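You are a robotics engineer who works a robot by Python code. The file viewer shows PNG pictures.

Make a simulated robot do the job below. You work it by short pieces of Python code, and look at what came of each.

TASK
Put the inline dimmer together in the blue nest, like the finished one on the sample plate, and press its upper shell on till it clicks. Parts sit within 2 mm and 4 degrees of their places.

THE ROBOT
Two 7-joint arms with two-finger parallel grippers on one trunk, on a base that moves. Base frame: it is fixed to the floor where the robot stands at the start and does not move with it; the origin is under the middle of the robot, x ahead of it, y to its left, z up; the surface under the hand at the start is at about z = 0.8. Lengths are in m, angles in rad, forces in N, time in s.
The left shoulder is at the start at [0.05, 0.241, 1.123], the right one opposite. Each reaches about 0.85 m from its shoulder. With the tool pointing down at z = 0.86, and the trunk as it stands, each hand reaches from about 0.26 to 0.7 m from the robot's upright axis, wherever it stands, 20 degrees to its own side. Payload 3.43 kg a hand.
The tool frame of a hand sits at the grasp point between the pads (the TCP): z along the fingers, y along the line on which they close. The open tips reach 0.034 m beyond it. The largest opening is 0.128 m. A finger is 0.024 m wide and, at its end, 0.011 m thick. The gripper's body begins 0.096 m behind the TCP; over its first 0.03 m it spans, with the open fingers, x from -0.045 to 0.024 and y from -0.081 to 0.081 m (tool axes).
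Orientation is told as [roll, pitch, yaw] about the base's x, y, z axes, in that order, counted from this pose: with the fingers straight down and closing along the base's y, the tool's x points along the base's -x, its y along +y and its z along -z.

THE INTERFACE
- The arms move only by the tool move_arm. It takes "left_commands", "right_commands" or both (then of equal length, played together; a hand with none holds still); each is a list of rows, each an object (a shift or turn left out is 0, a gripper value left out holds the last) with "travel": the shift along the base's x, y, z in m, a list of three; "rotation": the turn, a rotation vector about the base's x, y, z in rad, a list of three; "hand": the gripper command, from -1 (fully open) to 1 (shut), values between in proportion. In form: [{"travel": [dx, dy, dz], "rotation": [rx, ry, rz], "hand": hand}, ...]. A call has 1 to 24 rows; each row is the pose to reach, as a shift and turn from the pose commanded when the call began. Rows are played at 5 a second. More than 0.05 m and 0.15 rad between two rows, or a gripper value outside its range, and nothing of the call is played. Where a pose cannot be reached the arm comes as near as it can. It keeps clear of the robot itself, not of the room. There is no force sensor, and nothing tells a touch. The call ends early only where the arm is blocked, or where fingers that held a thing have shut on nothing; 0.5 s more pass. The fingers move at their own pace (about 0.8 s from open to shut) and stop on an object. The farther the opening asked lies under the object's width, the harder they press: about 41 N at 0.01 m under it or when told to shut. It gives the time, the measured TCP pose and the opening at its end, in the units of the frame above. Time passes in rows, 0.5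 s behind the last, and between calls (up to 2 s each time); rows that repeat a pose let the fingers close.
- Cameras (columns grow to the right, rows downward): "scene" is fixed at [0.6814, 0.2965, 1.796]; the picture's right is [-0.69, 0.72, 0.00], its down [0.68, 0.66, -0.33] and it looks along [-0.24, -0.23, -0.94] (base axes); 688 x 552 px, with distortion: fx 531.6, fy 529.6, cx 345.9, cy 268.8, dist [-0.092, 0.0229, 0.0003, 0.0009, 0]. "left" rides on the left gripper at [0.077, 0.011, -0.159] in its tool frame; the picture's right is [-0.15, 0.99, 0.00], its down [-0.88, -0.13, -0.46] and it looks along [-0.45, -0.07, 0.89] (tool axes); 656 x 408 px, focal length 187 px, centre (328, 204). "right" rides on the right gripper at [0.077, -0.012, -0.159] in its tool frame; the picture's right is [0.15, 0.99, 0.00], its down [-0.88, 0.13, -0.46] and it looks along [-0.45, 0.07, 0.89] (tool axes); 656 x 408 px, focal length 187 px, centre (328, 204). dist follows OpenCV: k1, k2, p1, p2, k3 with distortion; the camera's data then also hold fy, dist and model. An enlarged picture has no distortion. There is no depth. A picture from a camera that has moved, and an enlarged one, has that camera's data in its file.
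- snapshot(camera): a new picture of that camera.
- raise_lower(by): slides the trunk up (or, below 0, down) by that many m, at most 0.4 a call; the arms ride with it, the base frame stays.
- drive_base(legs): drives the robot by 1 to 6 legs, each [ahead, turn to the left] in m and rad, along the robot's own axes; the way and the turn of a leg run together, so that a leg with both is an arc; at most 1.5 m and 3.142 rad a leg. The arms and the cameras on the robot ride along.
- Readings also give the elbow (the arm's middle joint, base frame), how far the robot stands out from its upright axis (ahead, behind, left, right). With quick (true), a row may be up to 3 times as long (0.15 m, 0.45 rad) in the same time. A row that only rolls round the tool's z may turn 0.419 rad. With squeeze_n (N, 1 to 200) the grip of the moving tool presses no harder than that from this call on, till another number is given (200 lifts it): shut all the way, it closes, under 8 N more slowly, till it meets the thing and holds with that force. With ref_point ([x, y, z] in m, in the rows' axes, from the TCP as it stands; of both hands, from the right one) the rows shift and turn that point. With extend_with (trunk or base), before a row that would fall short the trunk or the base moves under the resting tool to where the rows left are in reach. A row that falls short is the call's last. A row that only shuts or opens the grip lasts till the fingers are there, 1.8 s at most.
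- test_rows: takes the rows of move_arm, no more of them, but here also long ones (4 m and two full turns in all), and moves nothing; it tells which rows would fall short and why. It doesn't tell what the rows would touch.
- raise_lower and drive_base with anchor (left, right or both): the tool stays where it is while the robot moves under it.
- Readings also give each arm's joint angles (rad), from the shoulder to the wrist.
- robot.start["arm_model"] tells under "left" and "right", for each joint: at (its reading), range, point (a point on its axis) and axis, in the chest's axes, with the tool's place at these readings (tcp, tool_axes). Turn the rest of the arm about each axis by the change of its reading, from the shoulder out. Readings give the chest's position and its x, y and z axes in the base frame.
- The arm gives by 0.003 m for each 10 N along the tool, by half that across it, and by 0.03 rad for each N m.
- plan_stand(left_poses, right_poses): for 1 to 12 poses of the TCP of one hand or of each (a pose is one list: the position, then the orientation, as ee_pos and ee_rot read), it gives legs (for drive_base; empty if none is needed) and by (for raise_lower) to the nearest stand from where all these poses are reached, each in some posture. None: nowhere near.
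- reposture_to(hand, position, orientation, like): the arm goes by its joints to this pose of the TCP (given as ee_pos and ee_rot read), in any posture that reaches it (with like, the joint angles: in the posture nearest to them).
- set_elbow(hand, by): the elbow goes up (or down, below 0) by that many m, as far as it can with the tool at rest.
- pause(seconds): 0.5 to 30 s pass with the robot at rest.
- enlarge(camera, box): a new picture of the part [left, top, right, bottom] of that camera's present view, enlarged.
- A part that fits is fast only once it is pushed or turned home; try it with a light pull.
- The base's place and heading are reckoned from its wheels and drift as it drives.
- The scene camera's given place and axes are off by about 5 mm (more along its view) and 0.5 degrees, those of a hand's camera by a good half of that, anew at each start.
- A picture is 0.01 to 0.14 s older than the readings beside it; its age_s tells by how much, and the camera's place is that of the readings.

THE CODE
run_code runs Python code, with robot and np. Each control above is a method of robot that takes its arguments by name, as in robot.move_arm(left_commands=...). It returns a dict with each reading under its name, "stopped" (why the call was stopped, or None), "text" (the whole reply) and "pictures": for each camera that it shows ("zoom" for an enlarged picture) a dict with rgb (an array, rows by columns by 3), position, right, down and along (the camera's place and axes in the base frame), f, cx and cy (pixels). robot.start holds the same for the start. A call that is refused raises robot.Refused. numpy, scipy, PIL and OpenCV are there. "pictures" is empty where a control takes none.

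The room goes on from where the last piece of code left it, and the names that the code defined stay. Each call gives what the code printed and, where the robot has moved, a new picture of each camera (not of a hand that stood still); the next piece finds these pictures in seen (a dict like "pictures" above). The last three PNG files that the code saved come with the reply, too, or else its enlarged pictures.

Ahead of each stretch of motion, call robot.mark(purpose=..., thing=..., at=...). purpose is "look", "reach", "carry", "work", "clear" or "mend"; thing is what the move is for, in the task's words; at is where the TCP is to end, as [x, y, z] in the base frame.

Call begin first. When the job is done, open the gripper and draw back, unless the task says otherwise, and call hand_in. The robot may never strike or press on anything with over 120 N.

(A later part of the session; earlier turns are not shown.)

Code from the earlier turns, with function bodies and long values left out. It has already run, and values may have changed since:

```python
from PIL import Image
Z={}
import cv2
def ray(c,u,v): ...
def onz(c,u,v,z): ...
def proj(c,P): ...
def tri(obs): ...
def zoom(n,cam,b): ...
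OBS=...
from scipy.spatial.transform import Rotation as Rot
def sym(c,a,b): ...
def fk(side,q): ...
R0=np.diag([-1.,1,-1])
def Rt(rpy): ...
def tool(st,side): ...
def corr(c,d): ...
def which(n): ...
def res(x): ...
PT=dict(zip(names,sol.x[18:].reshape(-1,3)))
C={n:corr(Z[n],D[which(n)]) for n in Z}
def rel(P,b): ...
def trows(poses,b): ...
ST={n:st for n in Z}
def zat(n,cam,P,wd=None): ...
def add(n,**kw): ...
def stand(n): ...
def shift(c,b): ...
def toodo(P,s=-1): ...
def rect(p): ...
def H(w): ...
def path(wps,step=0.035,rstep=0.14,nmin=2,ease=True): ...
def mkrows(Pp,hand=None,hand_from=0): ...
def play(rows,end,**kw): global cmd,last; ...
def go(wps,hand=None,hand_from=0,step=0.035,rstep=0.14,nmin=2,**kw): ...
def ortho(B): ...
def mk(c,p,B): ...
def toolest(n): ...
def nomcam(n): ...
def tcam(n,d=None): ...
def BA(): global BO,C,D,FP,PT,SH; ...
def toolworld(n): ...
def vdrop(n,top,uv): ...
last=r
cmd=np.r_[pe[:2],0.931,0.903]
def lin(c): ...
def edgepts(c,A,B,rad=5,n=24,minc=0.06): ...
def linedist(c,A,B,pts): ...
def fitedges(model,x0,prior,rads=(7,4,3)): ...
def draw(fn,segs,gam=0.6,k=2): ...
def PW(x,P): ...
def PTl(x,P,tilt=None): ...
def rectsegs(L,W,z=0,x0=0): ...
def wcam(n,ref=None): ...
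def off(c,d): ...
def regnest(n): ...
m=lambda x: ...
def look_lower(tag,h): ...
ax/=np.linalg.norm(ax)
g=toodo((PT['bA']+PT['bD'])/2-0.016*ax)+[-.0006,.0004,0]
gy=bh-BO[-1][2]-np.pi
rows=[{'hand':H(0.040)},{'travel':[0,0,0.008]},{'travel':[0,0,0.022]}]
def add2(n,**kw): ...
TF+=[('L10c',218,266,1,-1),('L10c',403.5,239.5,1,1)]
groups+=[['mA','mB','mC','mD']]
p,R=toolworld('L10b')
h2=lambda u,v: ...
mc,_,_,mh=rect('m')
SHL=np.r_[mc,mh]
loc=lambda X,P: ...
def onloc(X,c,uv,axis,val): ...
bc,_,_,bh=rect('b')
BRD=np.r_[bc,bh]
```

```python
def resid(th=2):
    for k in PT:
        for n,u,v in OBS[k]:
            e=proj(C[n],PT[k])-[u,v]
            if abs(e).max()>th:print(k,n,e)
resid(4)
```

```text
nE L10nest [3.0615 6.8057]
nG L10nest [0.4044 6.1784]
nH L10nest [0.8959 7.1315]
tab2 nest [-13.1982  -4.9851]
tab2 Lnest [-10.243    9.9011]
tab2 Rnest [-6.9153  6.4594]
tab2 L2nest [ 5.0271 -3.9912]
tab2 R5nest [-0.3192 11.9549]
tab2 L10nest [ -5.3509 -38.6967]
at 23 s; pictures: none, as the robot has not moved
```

```python
OBS['tab2']=[o for o in OBS['tab2'] if o[0]!='L10nest']
for k in['kkA','kkB','kkC','kkD']:OBS.pop(k)
groups+=[['bB','bC'],['bA','bD']]
BA();resid(2)
for p in'pmbuk':print(p,rect(p),toodo(rect(p)[0]))
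p,R=toolworld('L10b');print('tool',p,Rot.from_matrix(R@R0.T).as_euler('xyz'))
for k in['bA','bB','bC','bD','blA','blB','sw1','sw2','sw3']:print(k,PT[k],R.T@(PT[k]-p))
mc,_,_,mh=rect('m');SHL=np.r_[mc,mh];pc,_,_,ph=rect('p');NEST=np.r_[pc,ph]
for uv in[(441,173),(662,249),(703,619),(511,560),(578,581),(639,601)]:print('inner',loc(SHL,onz(C['L10nest'],*h2(*uv),mc[2])))
for uv in[(553,478),(556,497),(571,528)]:print('rib/floor',onloc(SHL,C['L10nest'],h2(*uv),1,.0126))
print('notch',onloc(SHL,C['L10nest'],h2(630,551),1,.004))
print('step',vdrop('L10nest',PT['nH'],h2(891,680)),'nest h',vdrop('L10nest',PT['nG'],h2(988,114)))
bc,_,_,bh=rect('b');BRD=np.r_[bc,bh]
for uv in[(620,492),(693,486),(690,688)]:print('relief end',loc(BRD,onz(C['L10c'],*h2(*uv),.8072)))
for uv in[(360,332),(339,327),(400,280),(420,283)]:print('relief side',onloc(BRD,C['R5board'],uv,1,.003))
for uv in[(364,276),(372,278)]:print('board side',onloc(BRD,C['R5board'],uv,1,.012))
for k in['blA','blB','sw1','sw2','sw3','bA','bB']:print(k,loc(BRD,PT[k]))
def crop(n,box,k=4,gam=.55,fn=None):
    l,t,r_,b=box;Image.fromarray(cv2.resize((255*(Z[n]['rgb'][t:b,l:r_]/255.)**gam).astype(np.uint8),None,fx=k,fy=k,interpolation=cv2.INTER_CUBIC)).save(fn or n+'_c.png')
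crop('R5board',(250,180,560,400));crop('R1sample',(0,160,300,400))
```

```text
rms 0.6495696846500758 max 2.4147836525669675
[[-0.0031  0.0068  0.0114 -0.0036  0.0028  0.0028]
 [ 0.0001  0.0004 -0.0009 -0.0038 -0.0013 -0.0025]
 [-0.0008 -0.0011  0.0019  0.0016  0.002   0.0023]]
[[ 0.      0.      0.    ]
 [-0.002  -0.0006  0.0084]
 [-0.0004 -0.0014  0.0079]] [-0.0005  0.0009 -0.0003]
[[-0.0001  0.0001 -0.0003  0.     -0.0003 -0.0007]
 [-0.0005 -0.0003  0.0002  0.0001 -0.001  -0.0004]
 [ 0.0002  0.0004 -0.0003  0.0001  0.0006  0.0002]
 [-0.0004  0.     -0.0001 -0.0001 -0.0003  0.    ]
 [ 0.0003  0.0001  0.0002 -0.0002 -0.0001  0.0008]
 [ 0.0002  0.0001  0.0003 -0.0006  0.0007 -0.0004]
 [ 0.0001  0.     -0.      0.0007 -0.0002  0.0006]
 [ 0.0001 -0.0001  0.0003 -0.0005 -0.0001 -0.0001]
 [-0.0002 -0.     -0.0001 -0.0002  0.0005 -0.0003]]
p (array([0.435 , 0.1304, 0.8191]), np.float64(0.07700856226171024), np.float64(0.031249387938632266), np.float64(1.5266850109562407)) [0.4364 0.1283 0.8191]
m (array([0.4344, 0.1298, 0.8263]), np.float64(0.07562570663162445), np.float64(0.030072748890062725), np.float64(1.5286757394613792)) [0.4358 0.1277 0.8263]
b (array([0.6674, 0.3461, 0.8036]), np.float64(0.06987964444630154), np.float64(0.023730004390937975), np.float64(2.1379488354074327)) [0.6704 0.3421 0.8036]
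u (array([0.5766, 0.3191, 0.8192]), np.float64(0.0805798309427653), np.float64(0.03457241620538974), np.float64(1.3594593168503695)) [0.5795 0.3159 0.8192]
k (array([0.5788, 0.4102, 0.813 ]), np.float64(0.05211659508417651), np.float64(0.02392959855513042), np.float64(1.3854077541074663)) [0.5824 0.407  0.813 ]
tool [0.6943 0.3003 0.8565] [-0.0035  0.0024 -1.0069]
bA [0.6761 0.3101 0.8038] [ 0.0179 -0.0099  0.0528]
bB [0.6387 0.3691 0.8035] [ 0.0877 -0.01    0.0532]
bC [0.6585 0.382  0.8035] [0.0881 0.0136 0.0531]
bD [0.6962 0.3231 0.8037] [0.0181 0.014  0.0527]
blA [0.678  0.3162 0.8079] [ 0.022  -0.0051  0.0486]
blB [0.6746 0.3215 0.808 ] [ 0.0283 -0.0051  0.0486]
sw1 [0.6753 0.3334 0.8056] [0.038  0.0018 0.0509]
sw2 [0.6672 0.346  0.8056] [0.053  0.0017 0.0509]
sw3 [0.657  0.3621 0.8053] [0.0721 0.0017 0.0513]
inner [0.0353 0.0125 0.    ]
inner [ 0.0352 -0.0125  0.    ]
inner [-0.0353 -0.0125  0.    ]
inner [-0.0352  0.0122  0.    ]
inner [-0.0354  0.0037  0.    ]
inner [-0.0357 -0.0042  0.    ]
rib/floor [-0.0242  0.0126 -0.0066]
rib/floor [-0.0281  0.0126 -0.0066]
rib/floor [-0.0355  0.0126 -0.0077]
notch [-0.0354  0.004  -0.0069]
step (np.float64(0.0028943851941841863), array([-0.0225, -0.0329])) nest h (np.float64(0.019148518746397863), array([-0.0974, -0.2401]))
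relief end [-0.0456  0.0029  0.0036]
relief end [-0.0459 -0.0027  0.0036]
relief end [-0.0625 -0.0001  0.0036]
relief side [-0.0457  0.003   0.0039]
relief side [-0.0455  0.003  -0.0002]
relief side [-0.0317  0.003   0.0004]
relief side [-0.0316  0.003   0.0039]
board side [-0.035   0.012   0.0001]
board side [-0.0351  0.012   0.0016]
blA [-0.0309  0.0071  0.0043]
blB [-0.0246  0.0071  0.0043]
sw1 [-0.015   0.0001  0.002 ]
sw2 [0.     0.0002 0.002 ]
sw3 [0.0191 0.0001 0.0017]
bA [-0.035   0.0119  0.0002]
bB [ 0.0348  0.0118 -0.0001]
at 23 s; pictures: R5board_c.png, R1sample_c.png
```

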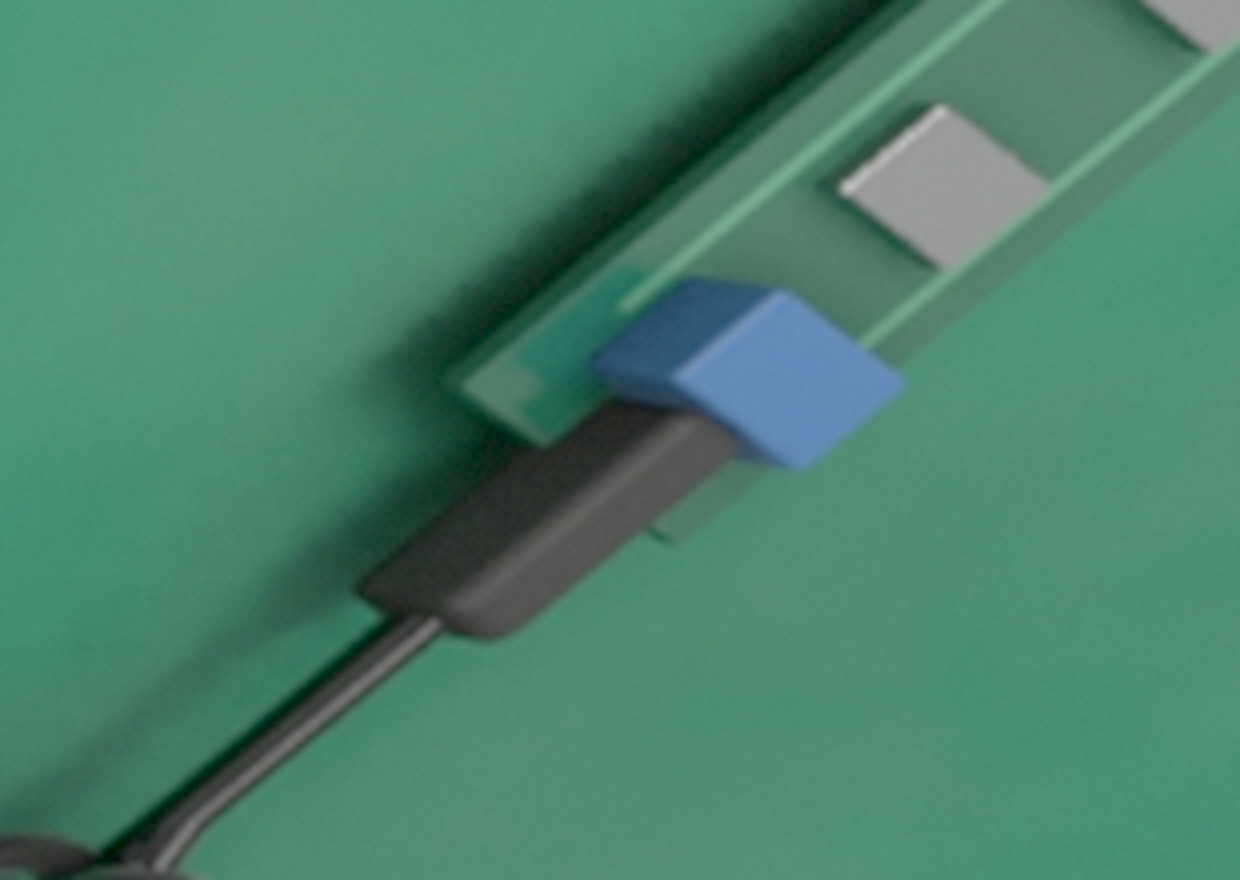

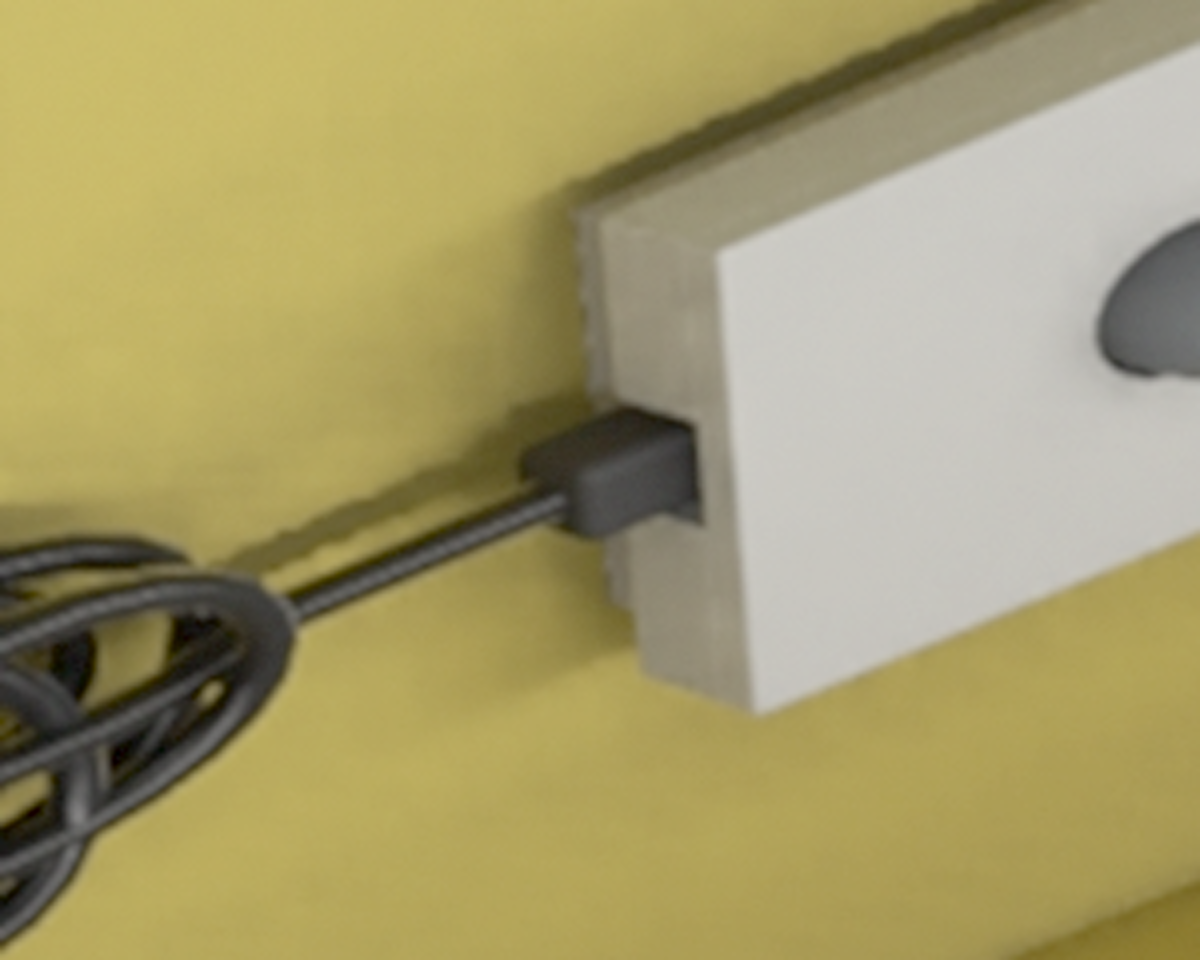

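```python
d=Rot.from_euler('z',-BO[-1][2]).apply(R@[0.0024,0.002,0.0198])
tgt=cmd+np.r_[d,0.003]
robot.mark(purpose='reach',thing='circuit board with cable',at=[float(x) for x in tgt[:3]])
r=go([tgt],step=0.012)
def look_board(n,h,x0=.0506):
    ST[n]=last;zoom(n,'left',[236,85,420,199]);t=tcam(n)
    S=rectsegs(.0699,.0238)[:3]
    for xx in(-.015,0,.0191):S+=rectsegs(.006,.012,.0019,xx)
    S+=rectsegs(.0063,.0141,.0043,-.0278)
    m=lambda x:[(t,PTl(x,A,x[4:6]),PTl(x,B,x[4:6])) for A,B in S]
    x=fitedges(m,[x0,0,h,0,0,0.004],[.003,.003,.0004,.03,.003,.01],rads=(8,5,3));print('board in tool',x);draw(n+'_o.png',m(x));return x
xb=look_board('L11',.0332)
```

```text
n 2 t 23.8 cmd [ 0.6974  0.3022  0.8362 -1.0114] pos [0.6983, 0.3009, 0.8348] rot [-0.003, 0.003, -1.016] w 0.0251 q [-0.84, 1.834, 0.358, 1.105, 1.974, -1.225, -0.693] chest [-0.0244, 0.0488, 1.1244]
edge fit n 279 med 0.49 per edge [0.2, 0.0, -0.8, 0.1, 0.4, 0.3, 2.4, 0.2, 0.5, 0.5, 2.5, 0.1, -1.2, 0.8, 2.3, 0.3, None, -0.2, 2.6]
board in tool [ 0.0502 -0.0015  0.0334  0.0019 -0.0003  0.0032]
at 24 s; pictures: scene, left, L11_o.png
```

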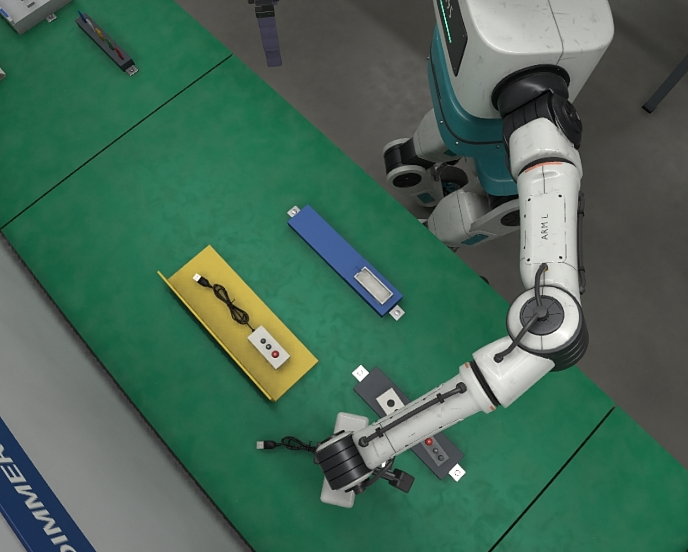

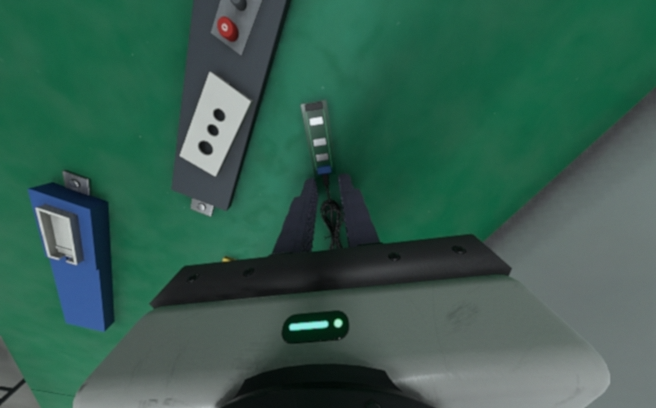

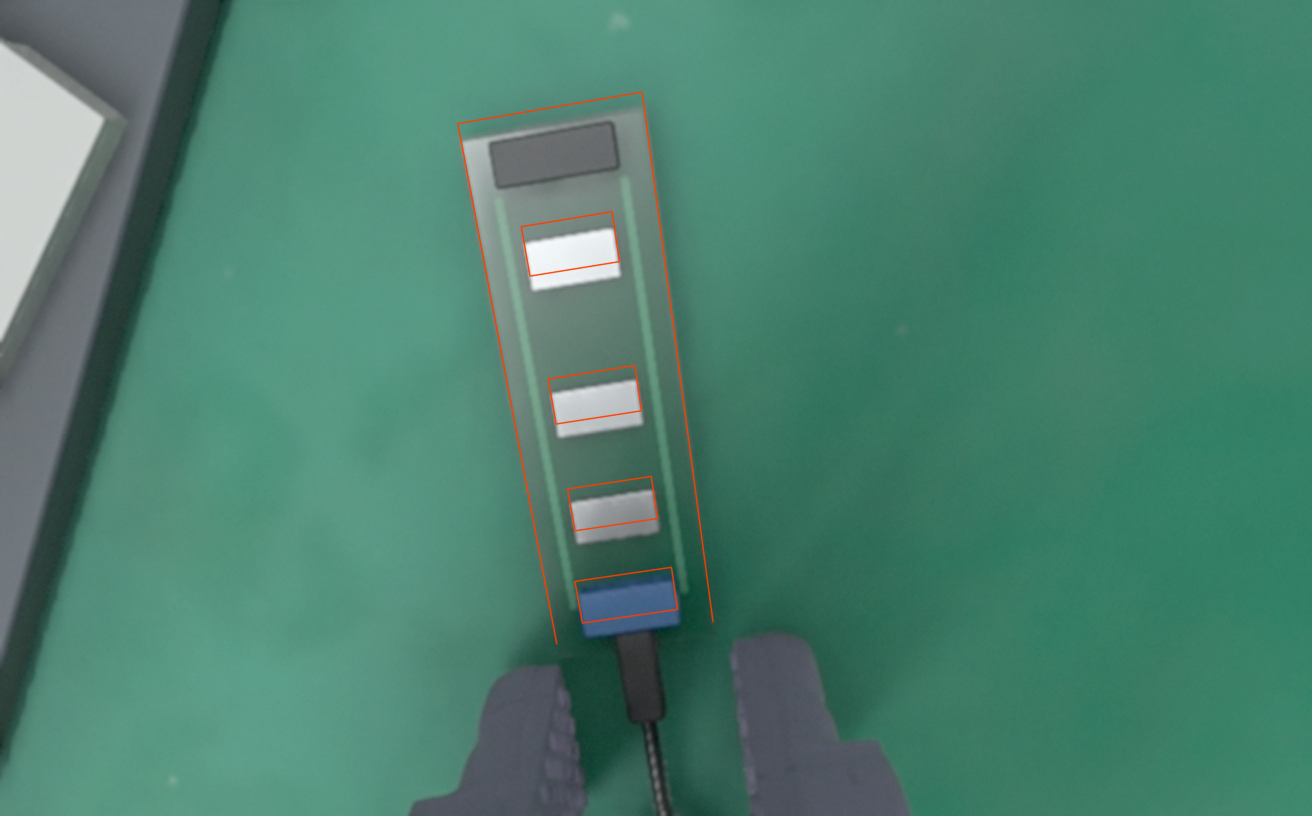

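```python
xb=look_board('L11',.0332,.0484)
uc,_,_,uh=rect('u');UPP=np.r_[uc,uh+np.pi]
sc,_,_,sh_=rect('s');SMP=np.r_[sc,sh_]
def zl(n,P,wd):
    return zat(n,'left',toodo(P),wd)
def locate(items):
    # items: (picture, frame, segments); gives the tool pose in the world
    p,R=toolest(items[0][0]);b=BO[-1];Rz=Rot.from_euler('z',b[2]).as_matrix();p=Rz@p+[b[0],b[1],0];R=Rz@R
    T={n:tcam(n) for n,_,_ in items}
    for t in T.values():lin(t)
    def m(x):
        R2=Rot.from_rotvec(x[3:]).as_matrix()@R;p2=p+x[:3]
        return [(T[n],R2.T@(PW(X,A)-p2),R2.T@(PW(X,B)-p2)) for n,X,S in items for A,B in S]
    x=fitedges(m,np.zeros(6),[.001]*3+[.0015]*3,rads=(9,5,3))
    p=p+x[:3];R=Rot.from_rotvec(x[3:]).as_matrix()@R
    print('corr',x,'tool',p,Rot.from_matrix(R@R0.T).as_euler('xyz'),'odo-cmd',toodo(p)-cmd[:3]);return p,R
zl('L11n',SHL[:3],170);zl('L11u',UPP[:3],200)
SW=sum([rectsegs(.006,.012,.0019,xx) for xx in(-.015,0,.0191)],[])
p,R=locate([('L11',BRD,SW),('L11n',SHL,rectsegs(.0756,.030)),('L11u',UPP,rectsegs(.0806,.0346))])
print(R.T@(BRD[:3]-p))
```

```text
edge fit n 438 med 0.35 per edge [0.0, 0.1, -0.9, 0.0, 0.0, 0.3, 0.2, 0.2, 0.1, 0.5, 0.5, 0.2, 0.5, 0.6, 0.6, 0.2, 0.2, -0.1, -0.6]
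board in tool [ 0.0483 -0.0015  0.0333  0.0043 -0.0002  0.014 ]
edge fit n 474 med 0.35 per edge [0.2, 0.1, 0.2, 0.2, 0.4, 0.4, 0.4, 0.3, 0.5, 1.1, 0.6, 0.1, -0.2, -0.4, -0.5, -0.4, -0.0, -1.0, -1.5, -0.2]
corr [-0.0003  0.0007  0.0005 -0.001   0.0009  0.0007] tool [0.6946 0.3058 0.836 ] [-0.004   0.0025 -1.0075] odo-cmd [-0.     -0.0005 -0.0002]
[ 0.0485 -0.0014  0.0325]
at 24 s; pictures: L11_o.png
```

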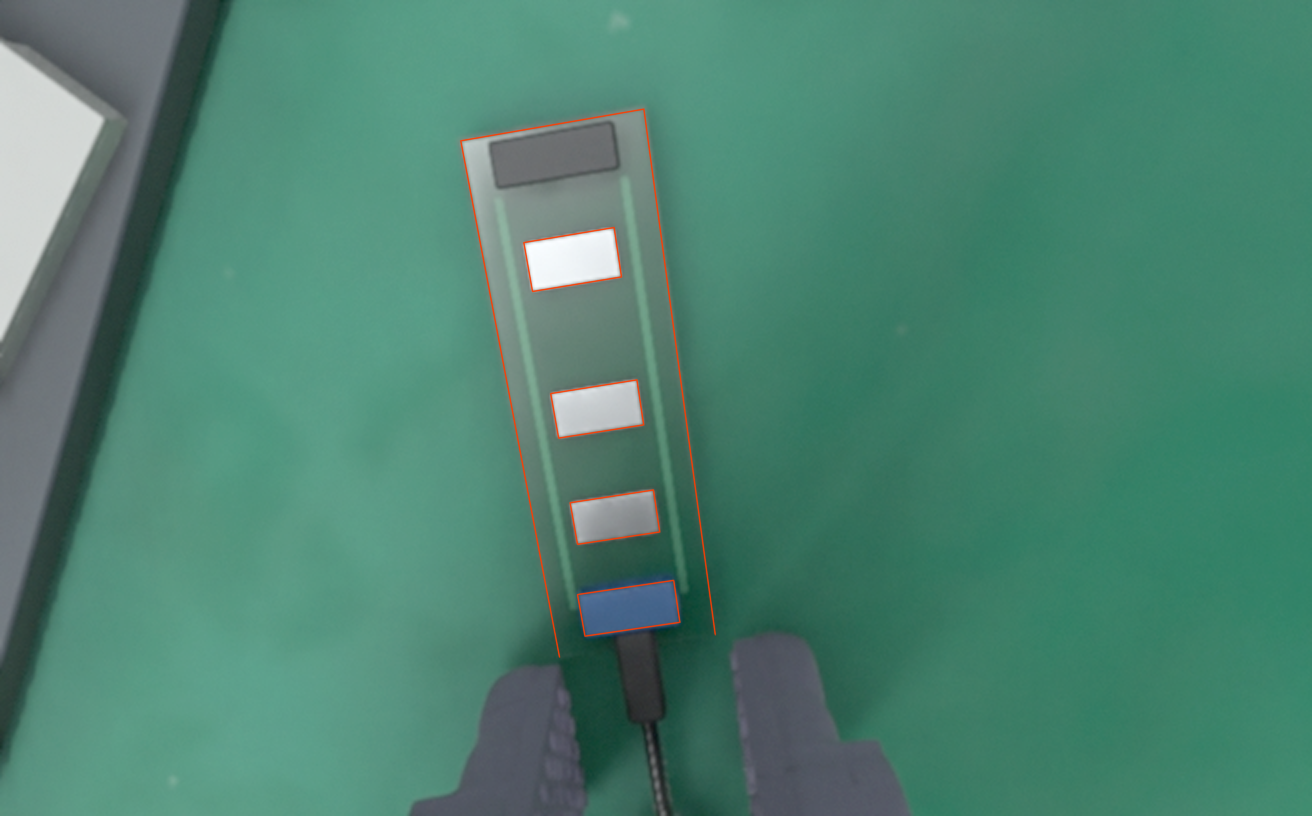

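```python
d=Rot.from_euler('z',-BO[-1][2]).apply(R@[-0.0023,-0.0013,-0.0005])
tgt=cmd+np.r_[d,0.003]
robot.mark(purpose='reach',thing='circuit board with cable',at=[float(x) for x in tgt[:3]])
rows=mkrows([tgt]);rows.append(dict(rows[-1],hand=1.0))
r=play(rows,tgt,squeeze_n=30)
xb=look_board('L12',.0332)
```

```text
n 2 t 25.4 cmd [ 0.6975  0.2996  0.8367 -1.0084] pos [0.6974, 0.298, 0.8375] rot [-0.004, 0.003, -1.005] w 0.0105 q [-0.843, 1.84, 0.36, 1.103, 1.977, -1.225, -0.681] chest [-0.0244, 0.0488, 1.1243]
edge fit n 442 med 0.31 per edge [0.2, 0.7, -0.7, 0.1, -0.0, 0.3, 0.4, 0.1, 0.2, 0.6, 0.5, 0.2, 0.8, 0.8, 0.4, 0.1, 0.0, -0.2, -0.3]
board in tool [ 0.0507 -0.0008  0.0338 -0.0017 -0.0002  0.0104]
at 25 s; pictures: scene, left, L12_o.png
```

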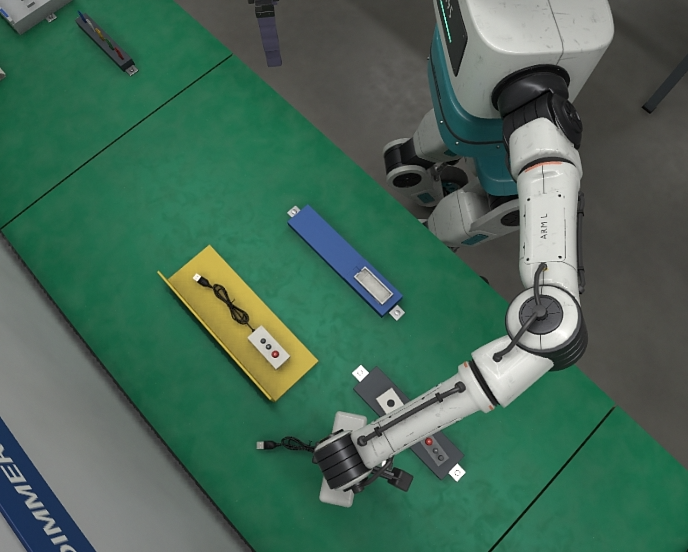

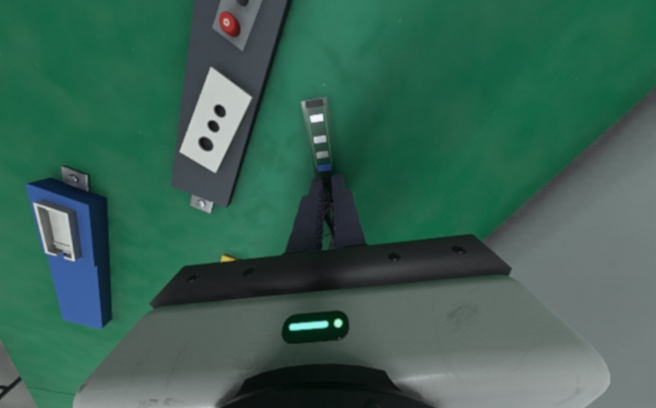

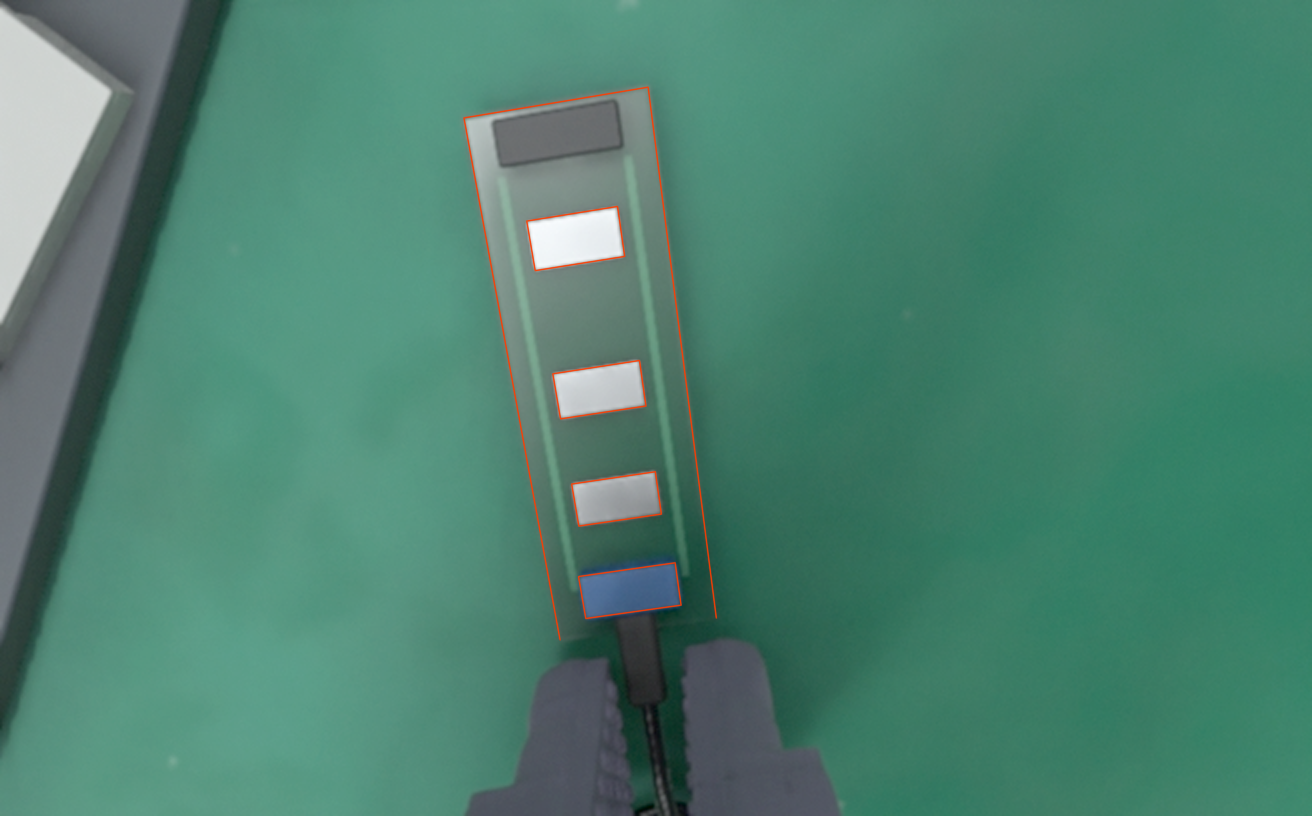

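```python
print(last['text'])
ST['L12c']=last;zoom('L12c','left',[276,160,380,225]);crop('L12c',(0,0,656,408),2,.5)
zat('R12','right',cmd[:3]-[0,0,.03],80);crop('R12',(0,0,656,408),2,.5)
zat('s12','scene',[.71,.28,.805],90);crop('s12',(0,0,688,548),1.5,.5)
```

```text
time_s: 25.4
left_ee_pos: [0.6974, 0.298, 0.8375]
left_ee_rot: [-0.004, 0.003, -1.005]
left_grip_width: 0.0105
left_joint angles: [-0.843, 1.84, 0.36, 1.103, 1.977, -1.225, -0.681]
left_elbow: [0.4257, 0.3727, 1.1684]
right_ee_pos: [0.2741, -0.2746, 1.0863]
right_ee_rot: [-0.001, 0.001, -0.708]
right_grip_width: 0.1279
right_joint angles: [1.81, 0.281, -1.243, 1.489, -1.356, 1.976, -1.85]
right_elbow: [0.0369, -0.4105, 1.2009]
left joints allow a turn about the tool's z of: [2.269, -3.84]
trunk travel left (down, up): [-0.294, 0.107]
robot x, y, heading: [-0.0279, 0.0495, -0.705]
stands out: [0.482, 0.28, 0.73, 0.376]
chest position: [-0.0244, 0.0488, 1.1243]
chest axes: [[0.7594, -0.6506, 0.0], [0.6506, 0.7594, 0.0], [0.0, 0.0, 1.0]]
at 25 s; pictures: L12c_c.png, R12_c.png, s12_c.png
```

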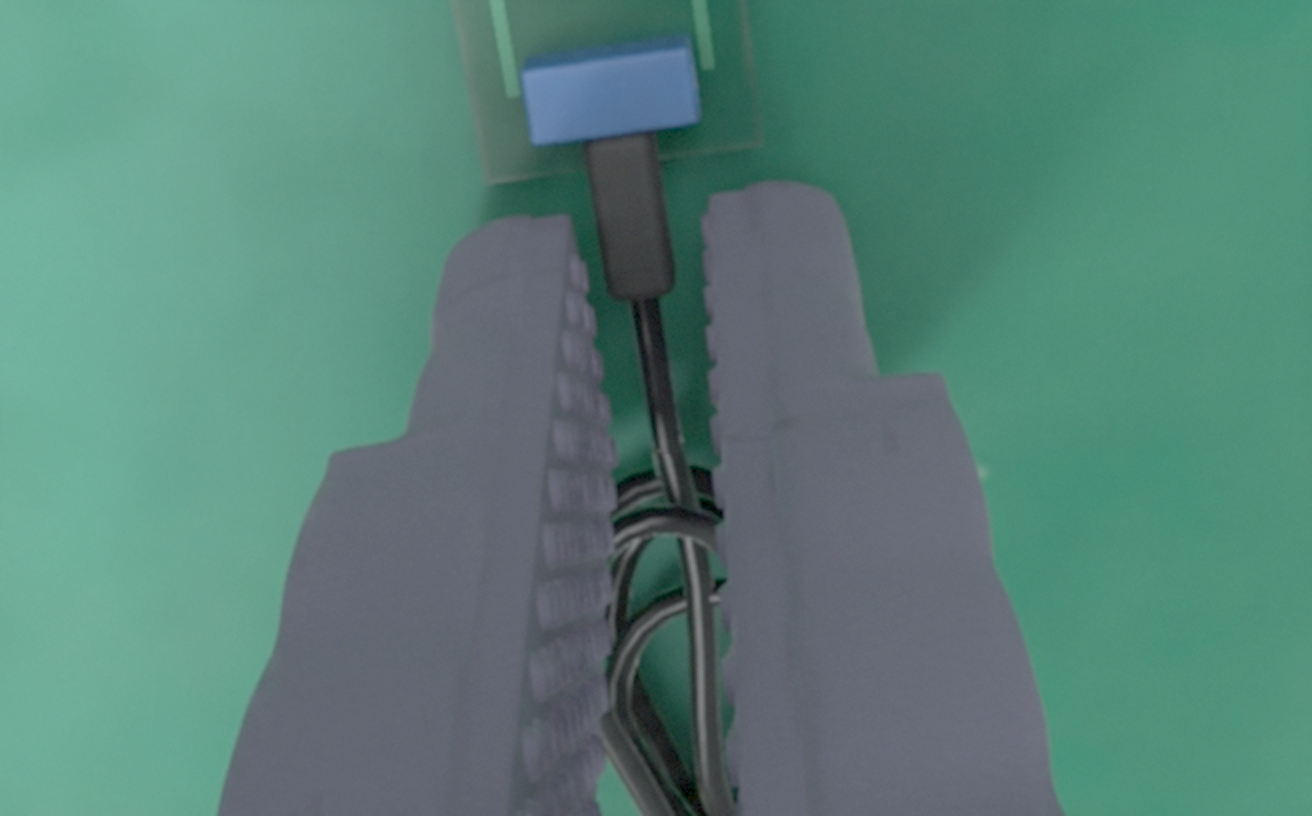

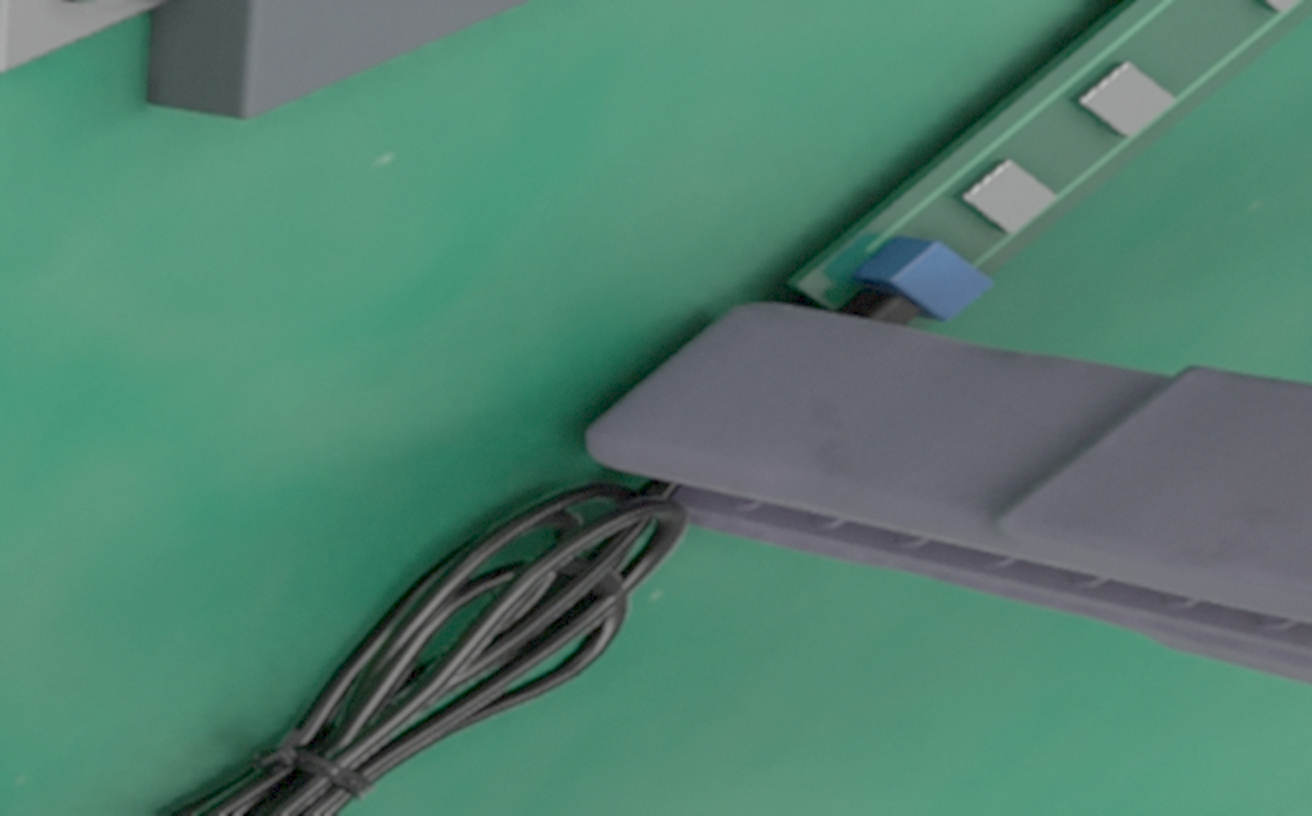

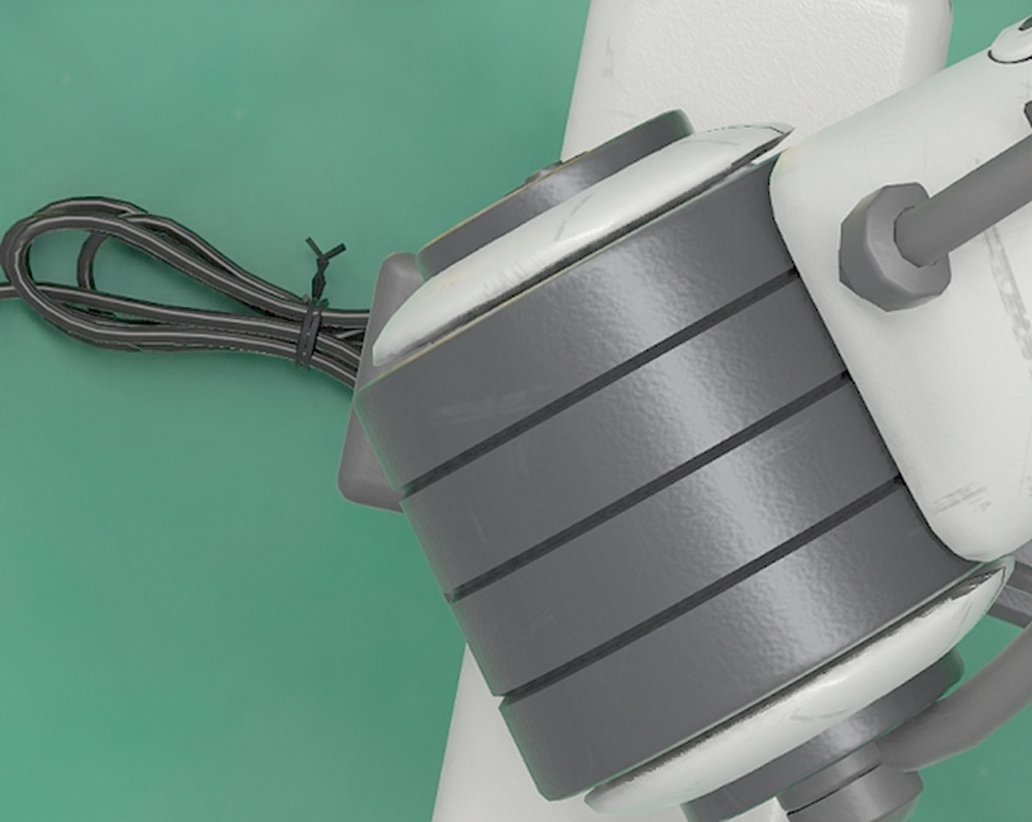

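```python
zl('L12n',SHL[:3],170);zl('L12u',UPP[:3],200)
p,R=locate([('L12n',SHL,rectsegs(.0756,.030)),('L12u',UPP,rectsegs(.0806,.0346))])
print(R.T@(BRD[:3]-p))
p1,R1=locate([('L11n',SHL,rectsegs(.0756,.030)),('L11u',UPP,rectsegs(.0806,.0346))]);print(R1.T@(BRD[:3]-p1))
def warp(a,b):
    s=Z[b]['f']/Z[a]['f'];M=np.array([[s,0,Z[b]['cx']-s*Z[a]['cx']],[0,s,Z[b]['cy']-s*Z[a]['cy']]]);return cv2.warpAffine(Z[a]['rgb'],M,Z[b]['rgb'].shape[1::-1],flags=cv2.INTER_CUBIC)
ST['s12b']=last;zoom('s12b','scene',[245,400,405,510])
a=Z['cable']['rgb'].mean(2);b=Z['s12b']['rgb'].mean(2)
print('plug shift px',cv2.phaseCorrelate(a[170:290,30:290],b[170:290,30:290]))
im=np.dstack([a,b,b])[150:310,30:330];Image.fromarray(cv2.resize((255*(im/255)**.6).astype(np.uint8),None,fx=4,fy=4,interpolation=cv2.INTER_CUBIC)).save('d1.png')
a=warp('R5board','R12').mean(2);b=Z['R12']['rgb'].mean(2)
Image.fromarray(cv2.resize((255*(np.dstack([a,b,b])/255)**.6).astype(np.uint8),None,fx=2,fy=2)).save('d2.png')
print(robot.snapshot(camera='left')['text'])
```

```text
edge fit n 186 med 0.36 per edge [-0.2, -0.8, -0.5, -0.4, -0.3, -0.3, -0.5, -0.0]
corr [ 0.0001  0.0007 -0.0009 -0.002   0.0012 -0.0009] tool [0.6951 0.3036 0.8361] [-0.0062  0.0012 -0.9982] odo-cmd [ 0.0003 -0.0002 -0.0006]
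[ 0.0507 -0.0001  0.0325]
edge fit n 186 med 0.43 per edge [-0.2, -1.0, -0.5, -0.1, -0.4, -0.4, -0.5, -0.0]
corr [-0.0005  0.0005 -0.0002 -0.0027  0.0019  0.0002] tool [0.6945 0.3057 0.8353] [-0.0057  0.0016 -1.008 ] odo-cmd [-0.0003  0.002  -0.0014]
[ 0.0486 -0.0012  0.0318]
plug shift px ((0.0632819362676571, 0.7995982620721804), 0.9094709655741458)
taken
at 25 s; pictures: d1.png, d2.png
```

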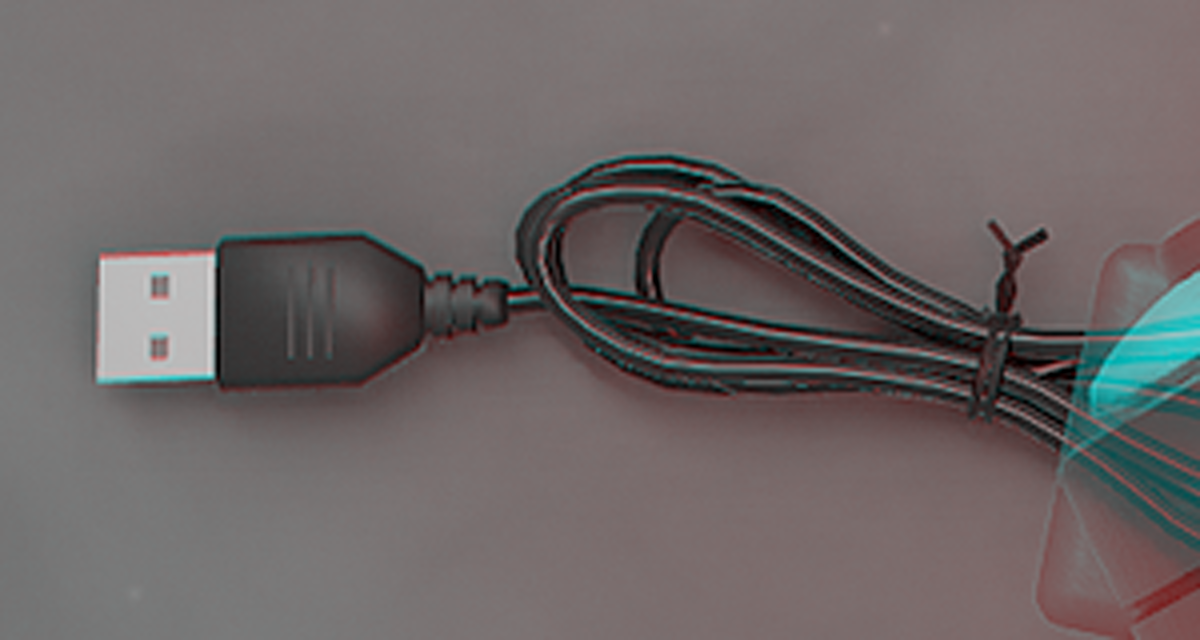

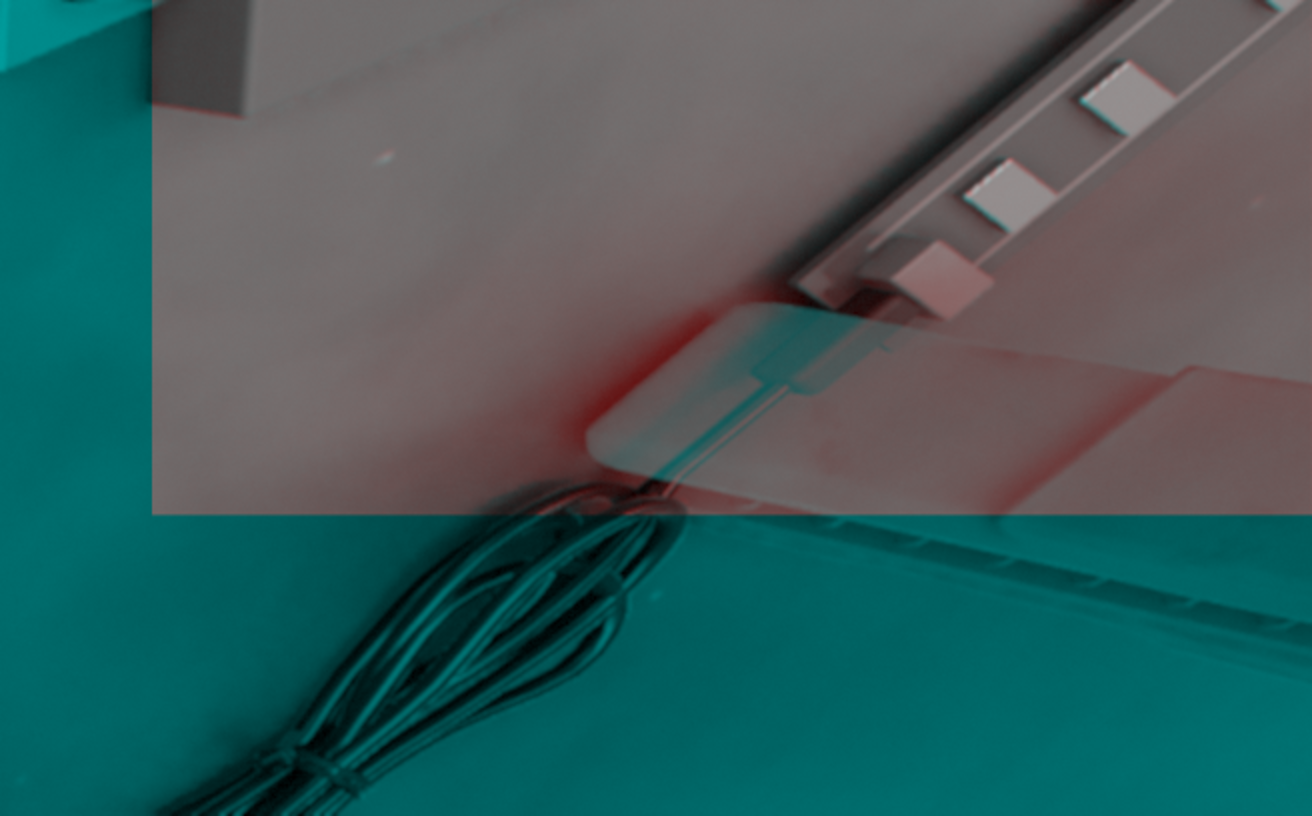

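```python
robot.mark(purpose='carry',thing='circuit board with cable',at=[0.433,0.077,0.854])
r=go([cmd+[0,0,0.008,0]],step=0.004)
xb=look_board('L13',.0332)
zat('R13','right',cmd[:3]-[0,0,.03],130)
```

```text
n 4 t 26.6 cmd [ 0.6975  0.2996  0.8447 -1.0084] pos [0.6997, 0.299, 0.8453] rot [-0.004, 0.003, -1.005] w 0.0105 q [-0.808, 1.834, 0.356, 1.107, 1.962, -1.25, -0.677] chest [-0.0244, 0.0488, 1.1243]
edge fit n 442 med 0.35 per edge [0.2, 0.8, -0.7, 0.0, -0.0, 0.4, 0.4, 0.1, 0.2, 0.6, 0.5, 0.2, 0.8, 0.8, 0.4, 0.0, -0.0, -0.2, -0.3]
board in tool [ 0.0507 -0.0008  0.0338 -0.0008 -0.0002  0.0107]
at 27 s; pictures: scene, left, L13_o.png
```

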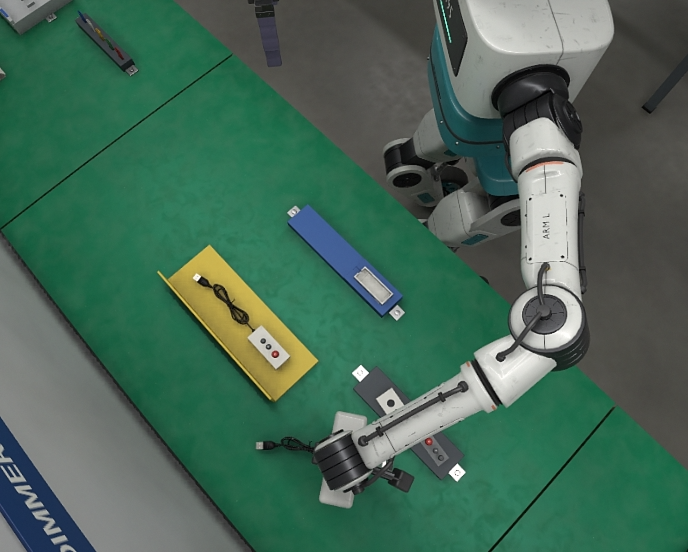

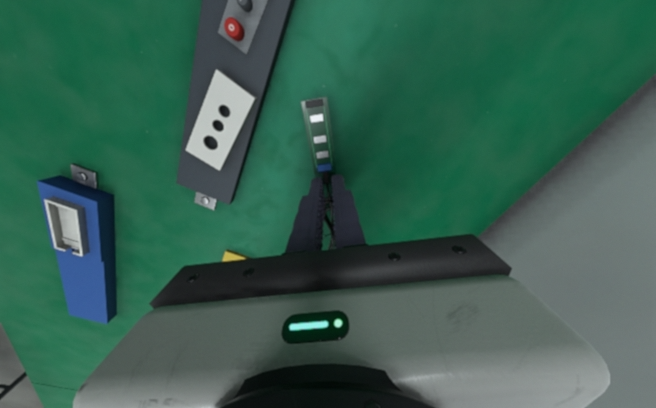

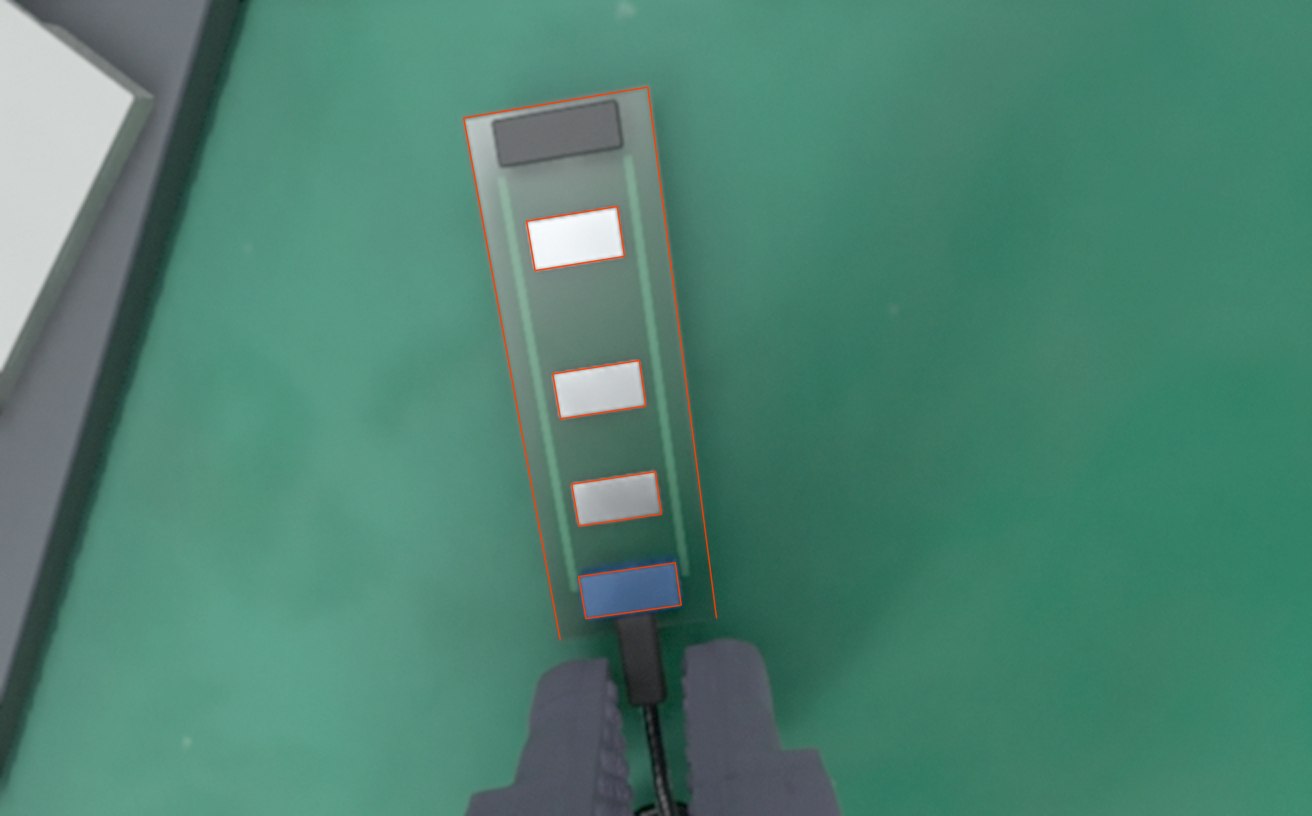

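```python
g=toodo(PW(SHL,[-0.0507,-0.0008,0]))+[-0.0005,0.0003,0];print(g)
robot.mark(purpose='carry',thing='circuit board with cable',at=[float(g[0]),float(g[1]),0.854])
wps=[[0.675,0.30,0.878,-1.02],[0.56,0.265,0.89,-1.35],[0.465,0.16,0.888,-1.6],[g[0]+.001,g[1]+.006,0.876,-1.6212],[g[0],g[1],0.865,-1.6212]]
Pp=path(wps,step=0.028)
print(np.c_[Pp[:,0]+.16*np.cos(Pp[:,3]),Pp[:,1]+.16*np.sin(Pp[:,3]),Pp[:,2]-.037])
r=go(wps,step=0.028)
xb=look_board('L14',.0332)
zat('R14','right',[.437,.12,.825],100);zat('s14','scene',[.435,.13,.825],100)
```

```text
[0.4335 0.0774 0.8263]
[[ 0.777   0.1644  0.82  ]
 [ 0.7593  0.1637  0.8408]
 [ 0.7263  0.1564  0.8465]
 [ 0.6893  0.1442  0.8497]
 [ 0.6512  0.1306  0.8517]
 [ 0.6137  0.1165  0.8528]
 [ 0.5791  0.1013  0.853 ]
 [ 0.5481  0.083   0.8528]
 [ 0.5202  0.0628  0.8525]
 [ 0.4956  0.0414  0.8521]
 [ 0.4745  0.0191  0.8516]
 [ 0.4577 -0.0041  0.8508]
 [ 0.4447 -0.0285  0.8492]
 [ 0.4338 -0.0534  0.8459]
 [ 0.4262 -0.0778  0.8377]
 [ 0.4255 -0.0824  0.828 ]]
n 16 t 30.3 cmd [ 0.4335  0.0774  0.865  -1.6212] pos [0.4349, 0.0785, 0.8675] rot [-0.008, 0.003, -1.616] w 0.0049 q [-0.756, 1.874, 0.595, 2.276, 1.628, -1.292, -0.023] chest [-0.0249, 0.0466, 1.1232]
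edge fit n 450 med 0.36 per edge [-0.7, -0.0, -1.5, -0.2, -0.4, -0.7, 0.2, -0.6, -0.2, -0.6, 0.0, -0.3, 0.7, -0.7, -0.4, -0.3, -0.1, -0.3, -0.1]
board in tool [ 0.0491  0.0002  0.0332 -0.004   0.0008 -0.0019]
at 30 s; pictures: scene, left, L14_o.png
```

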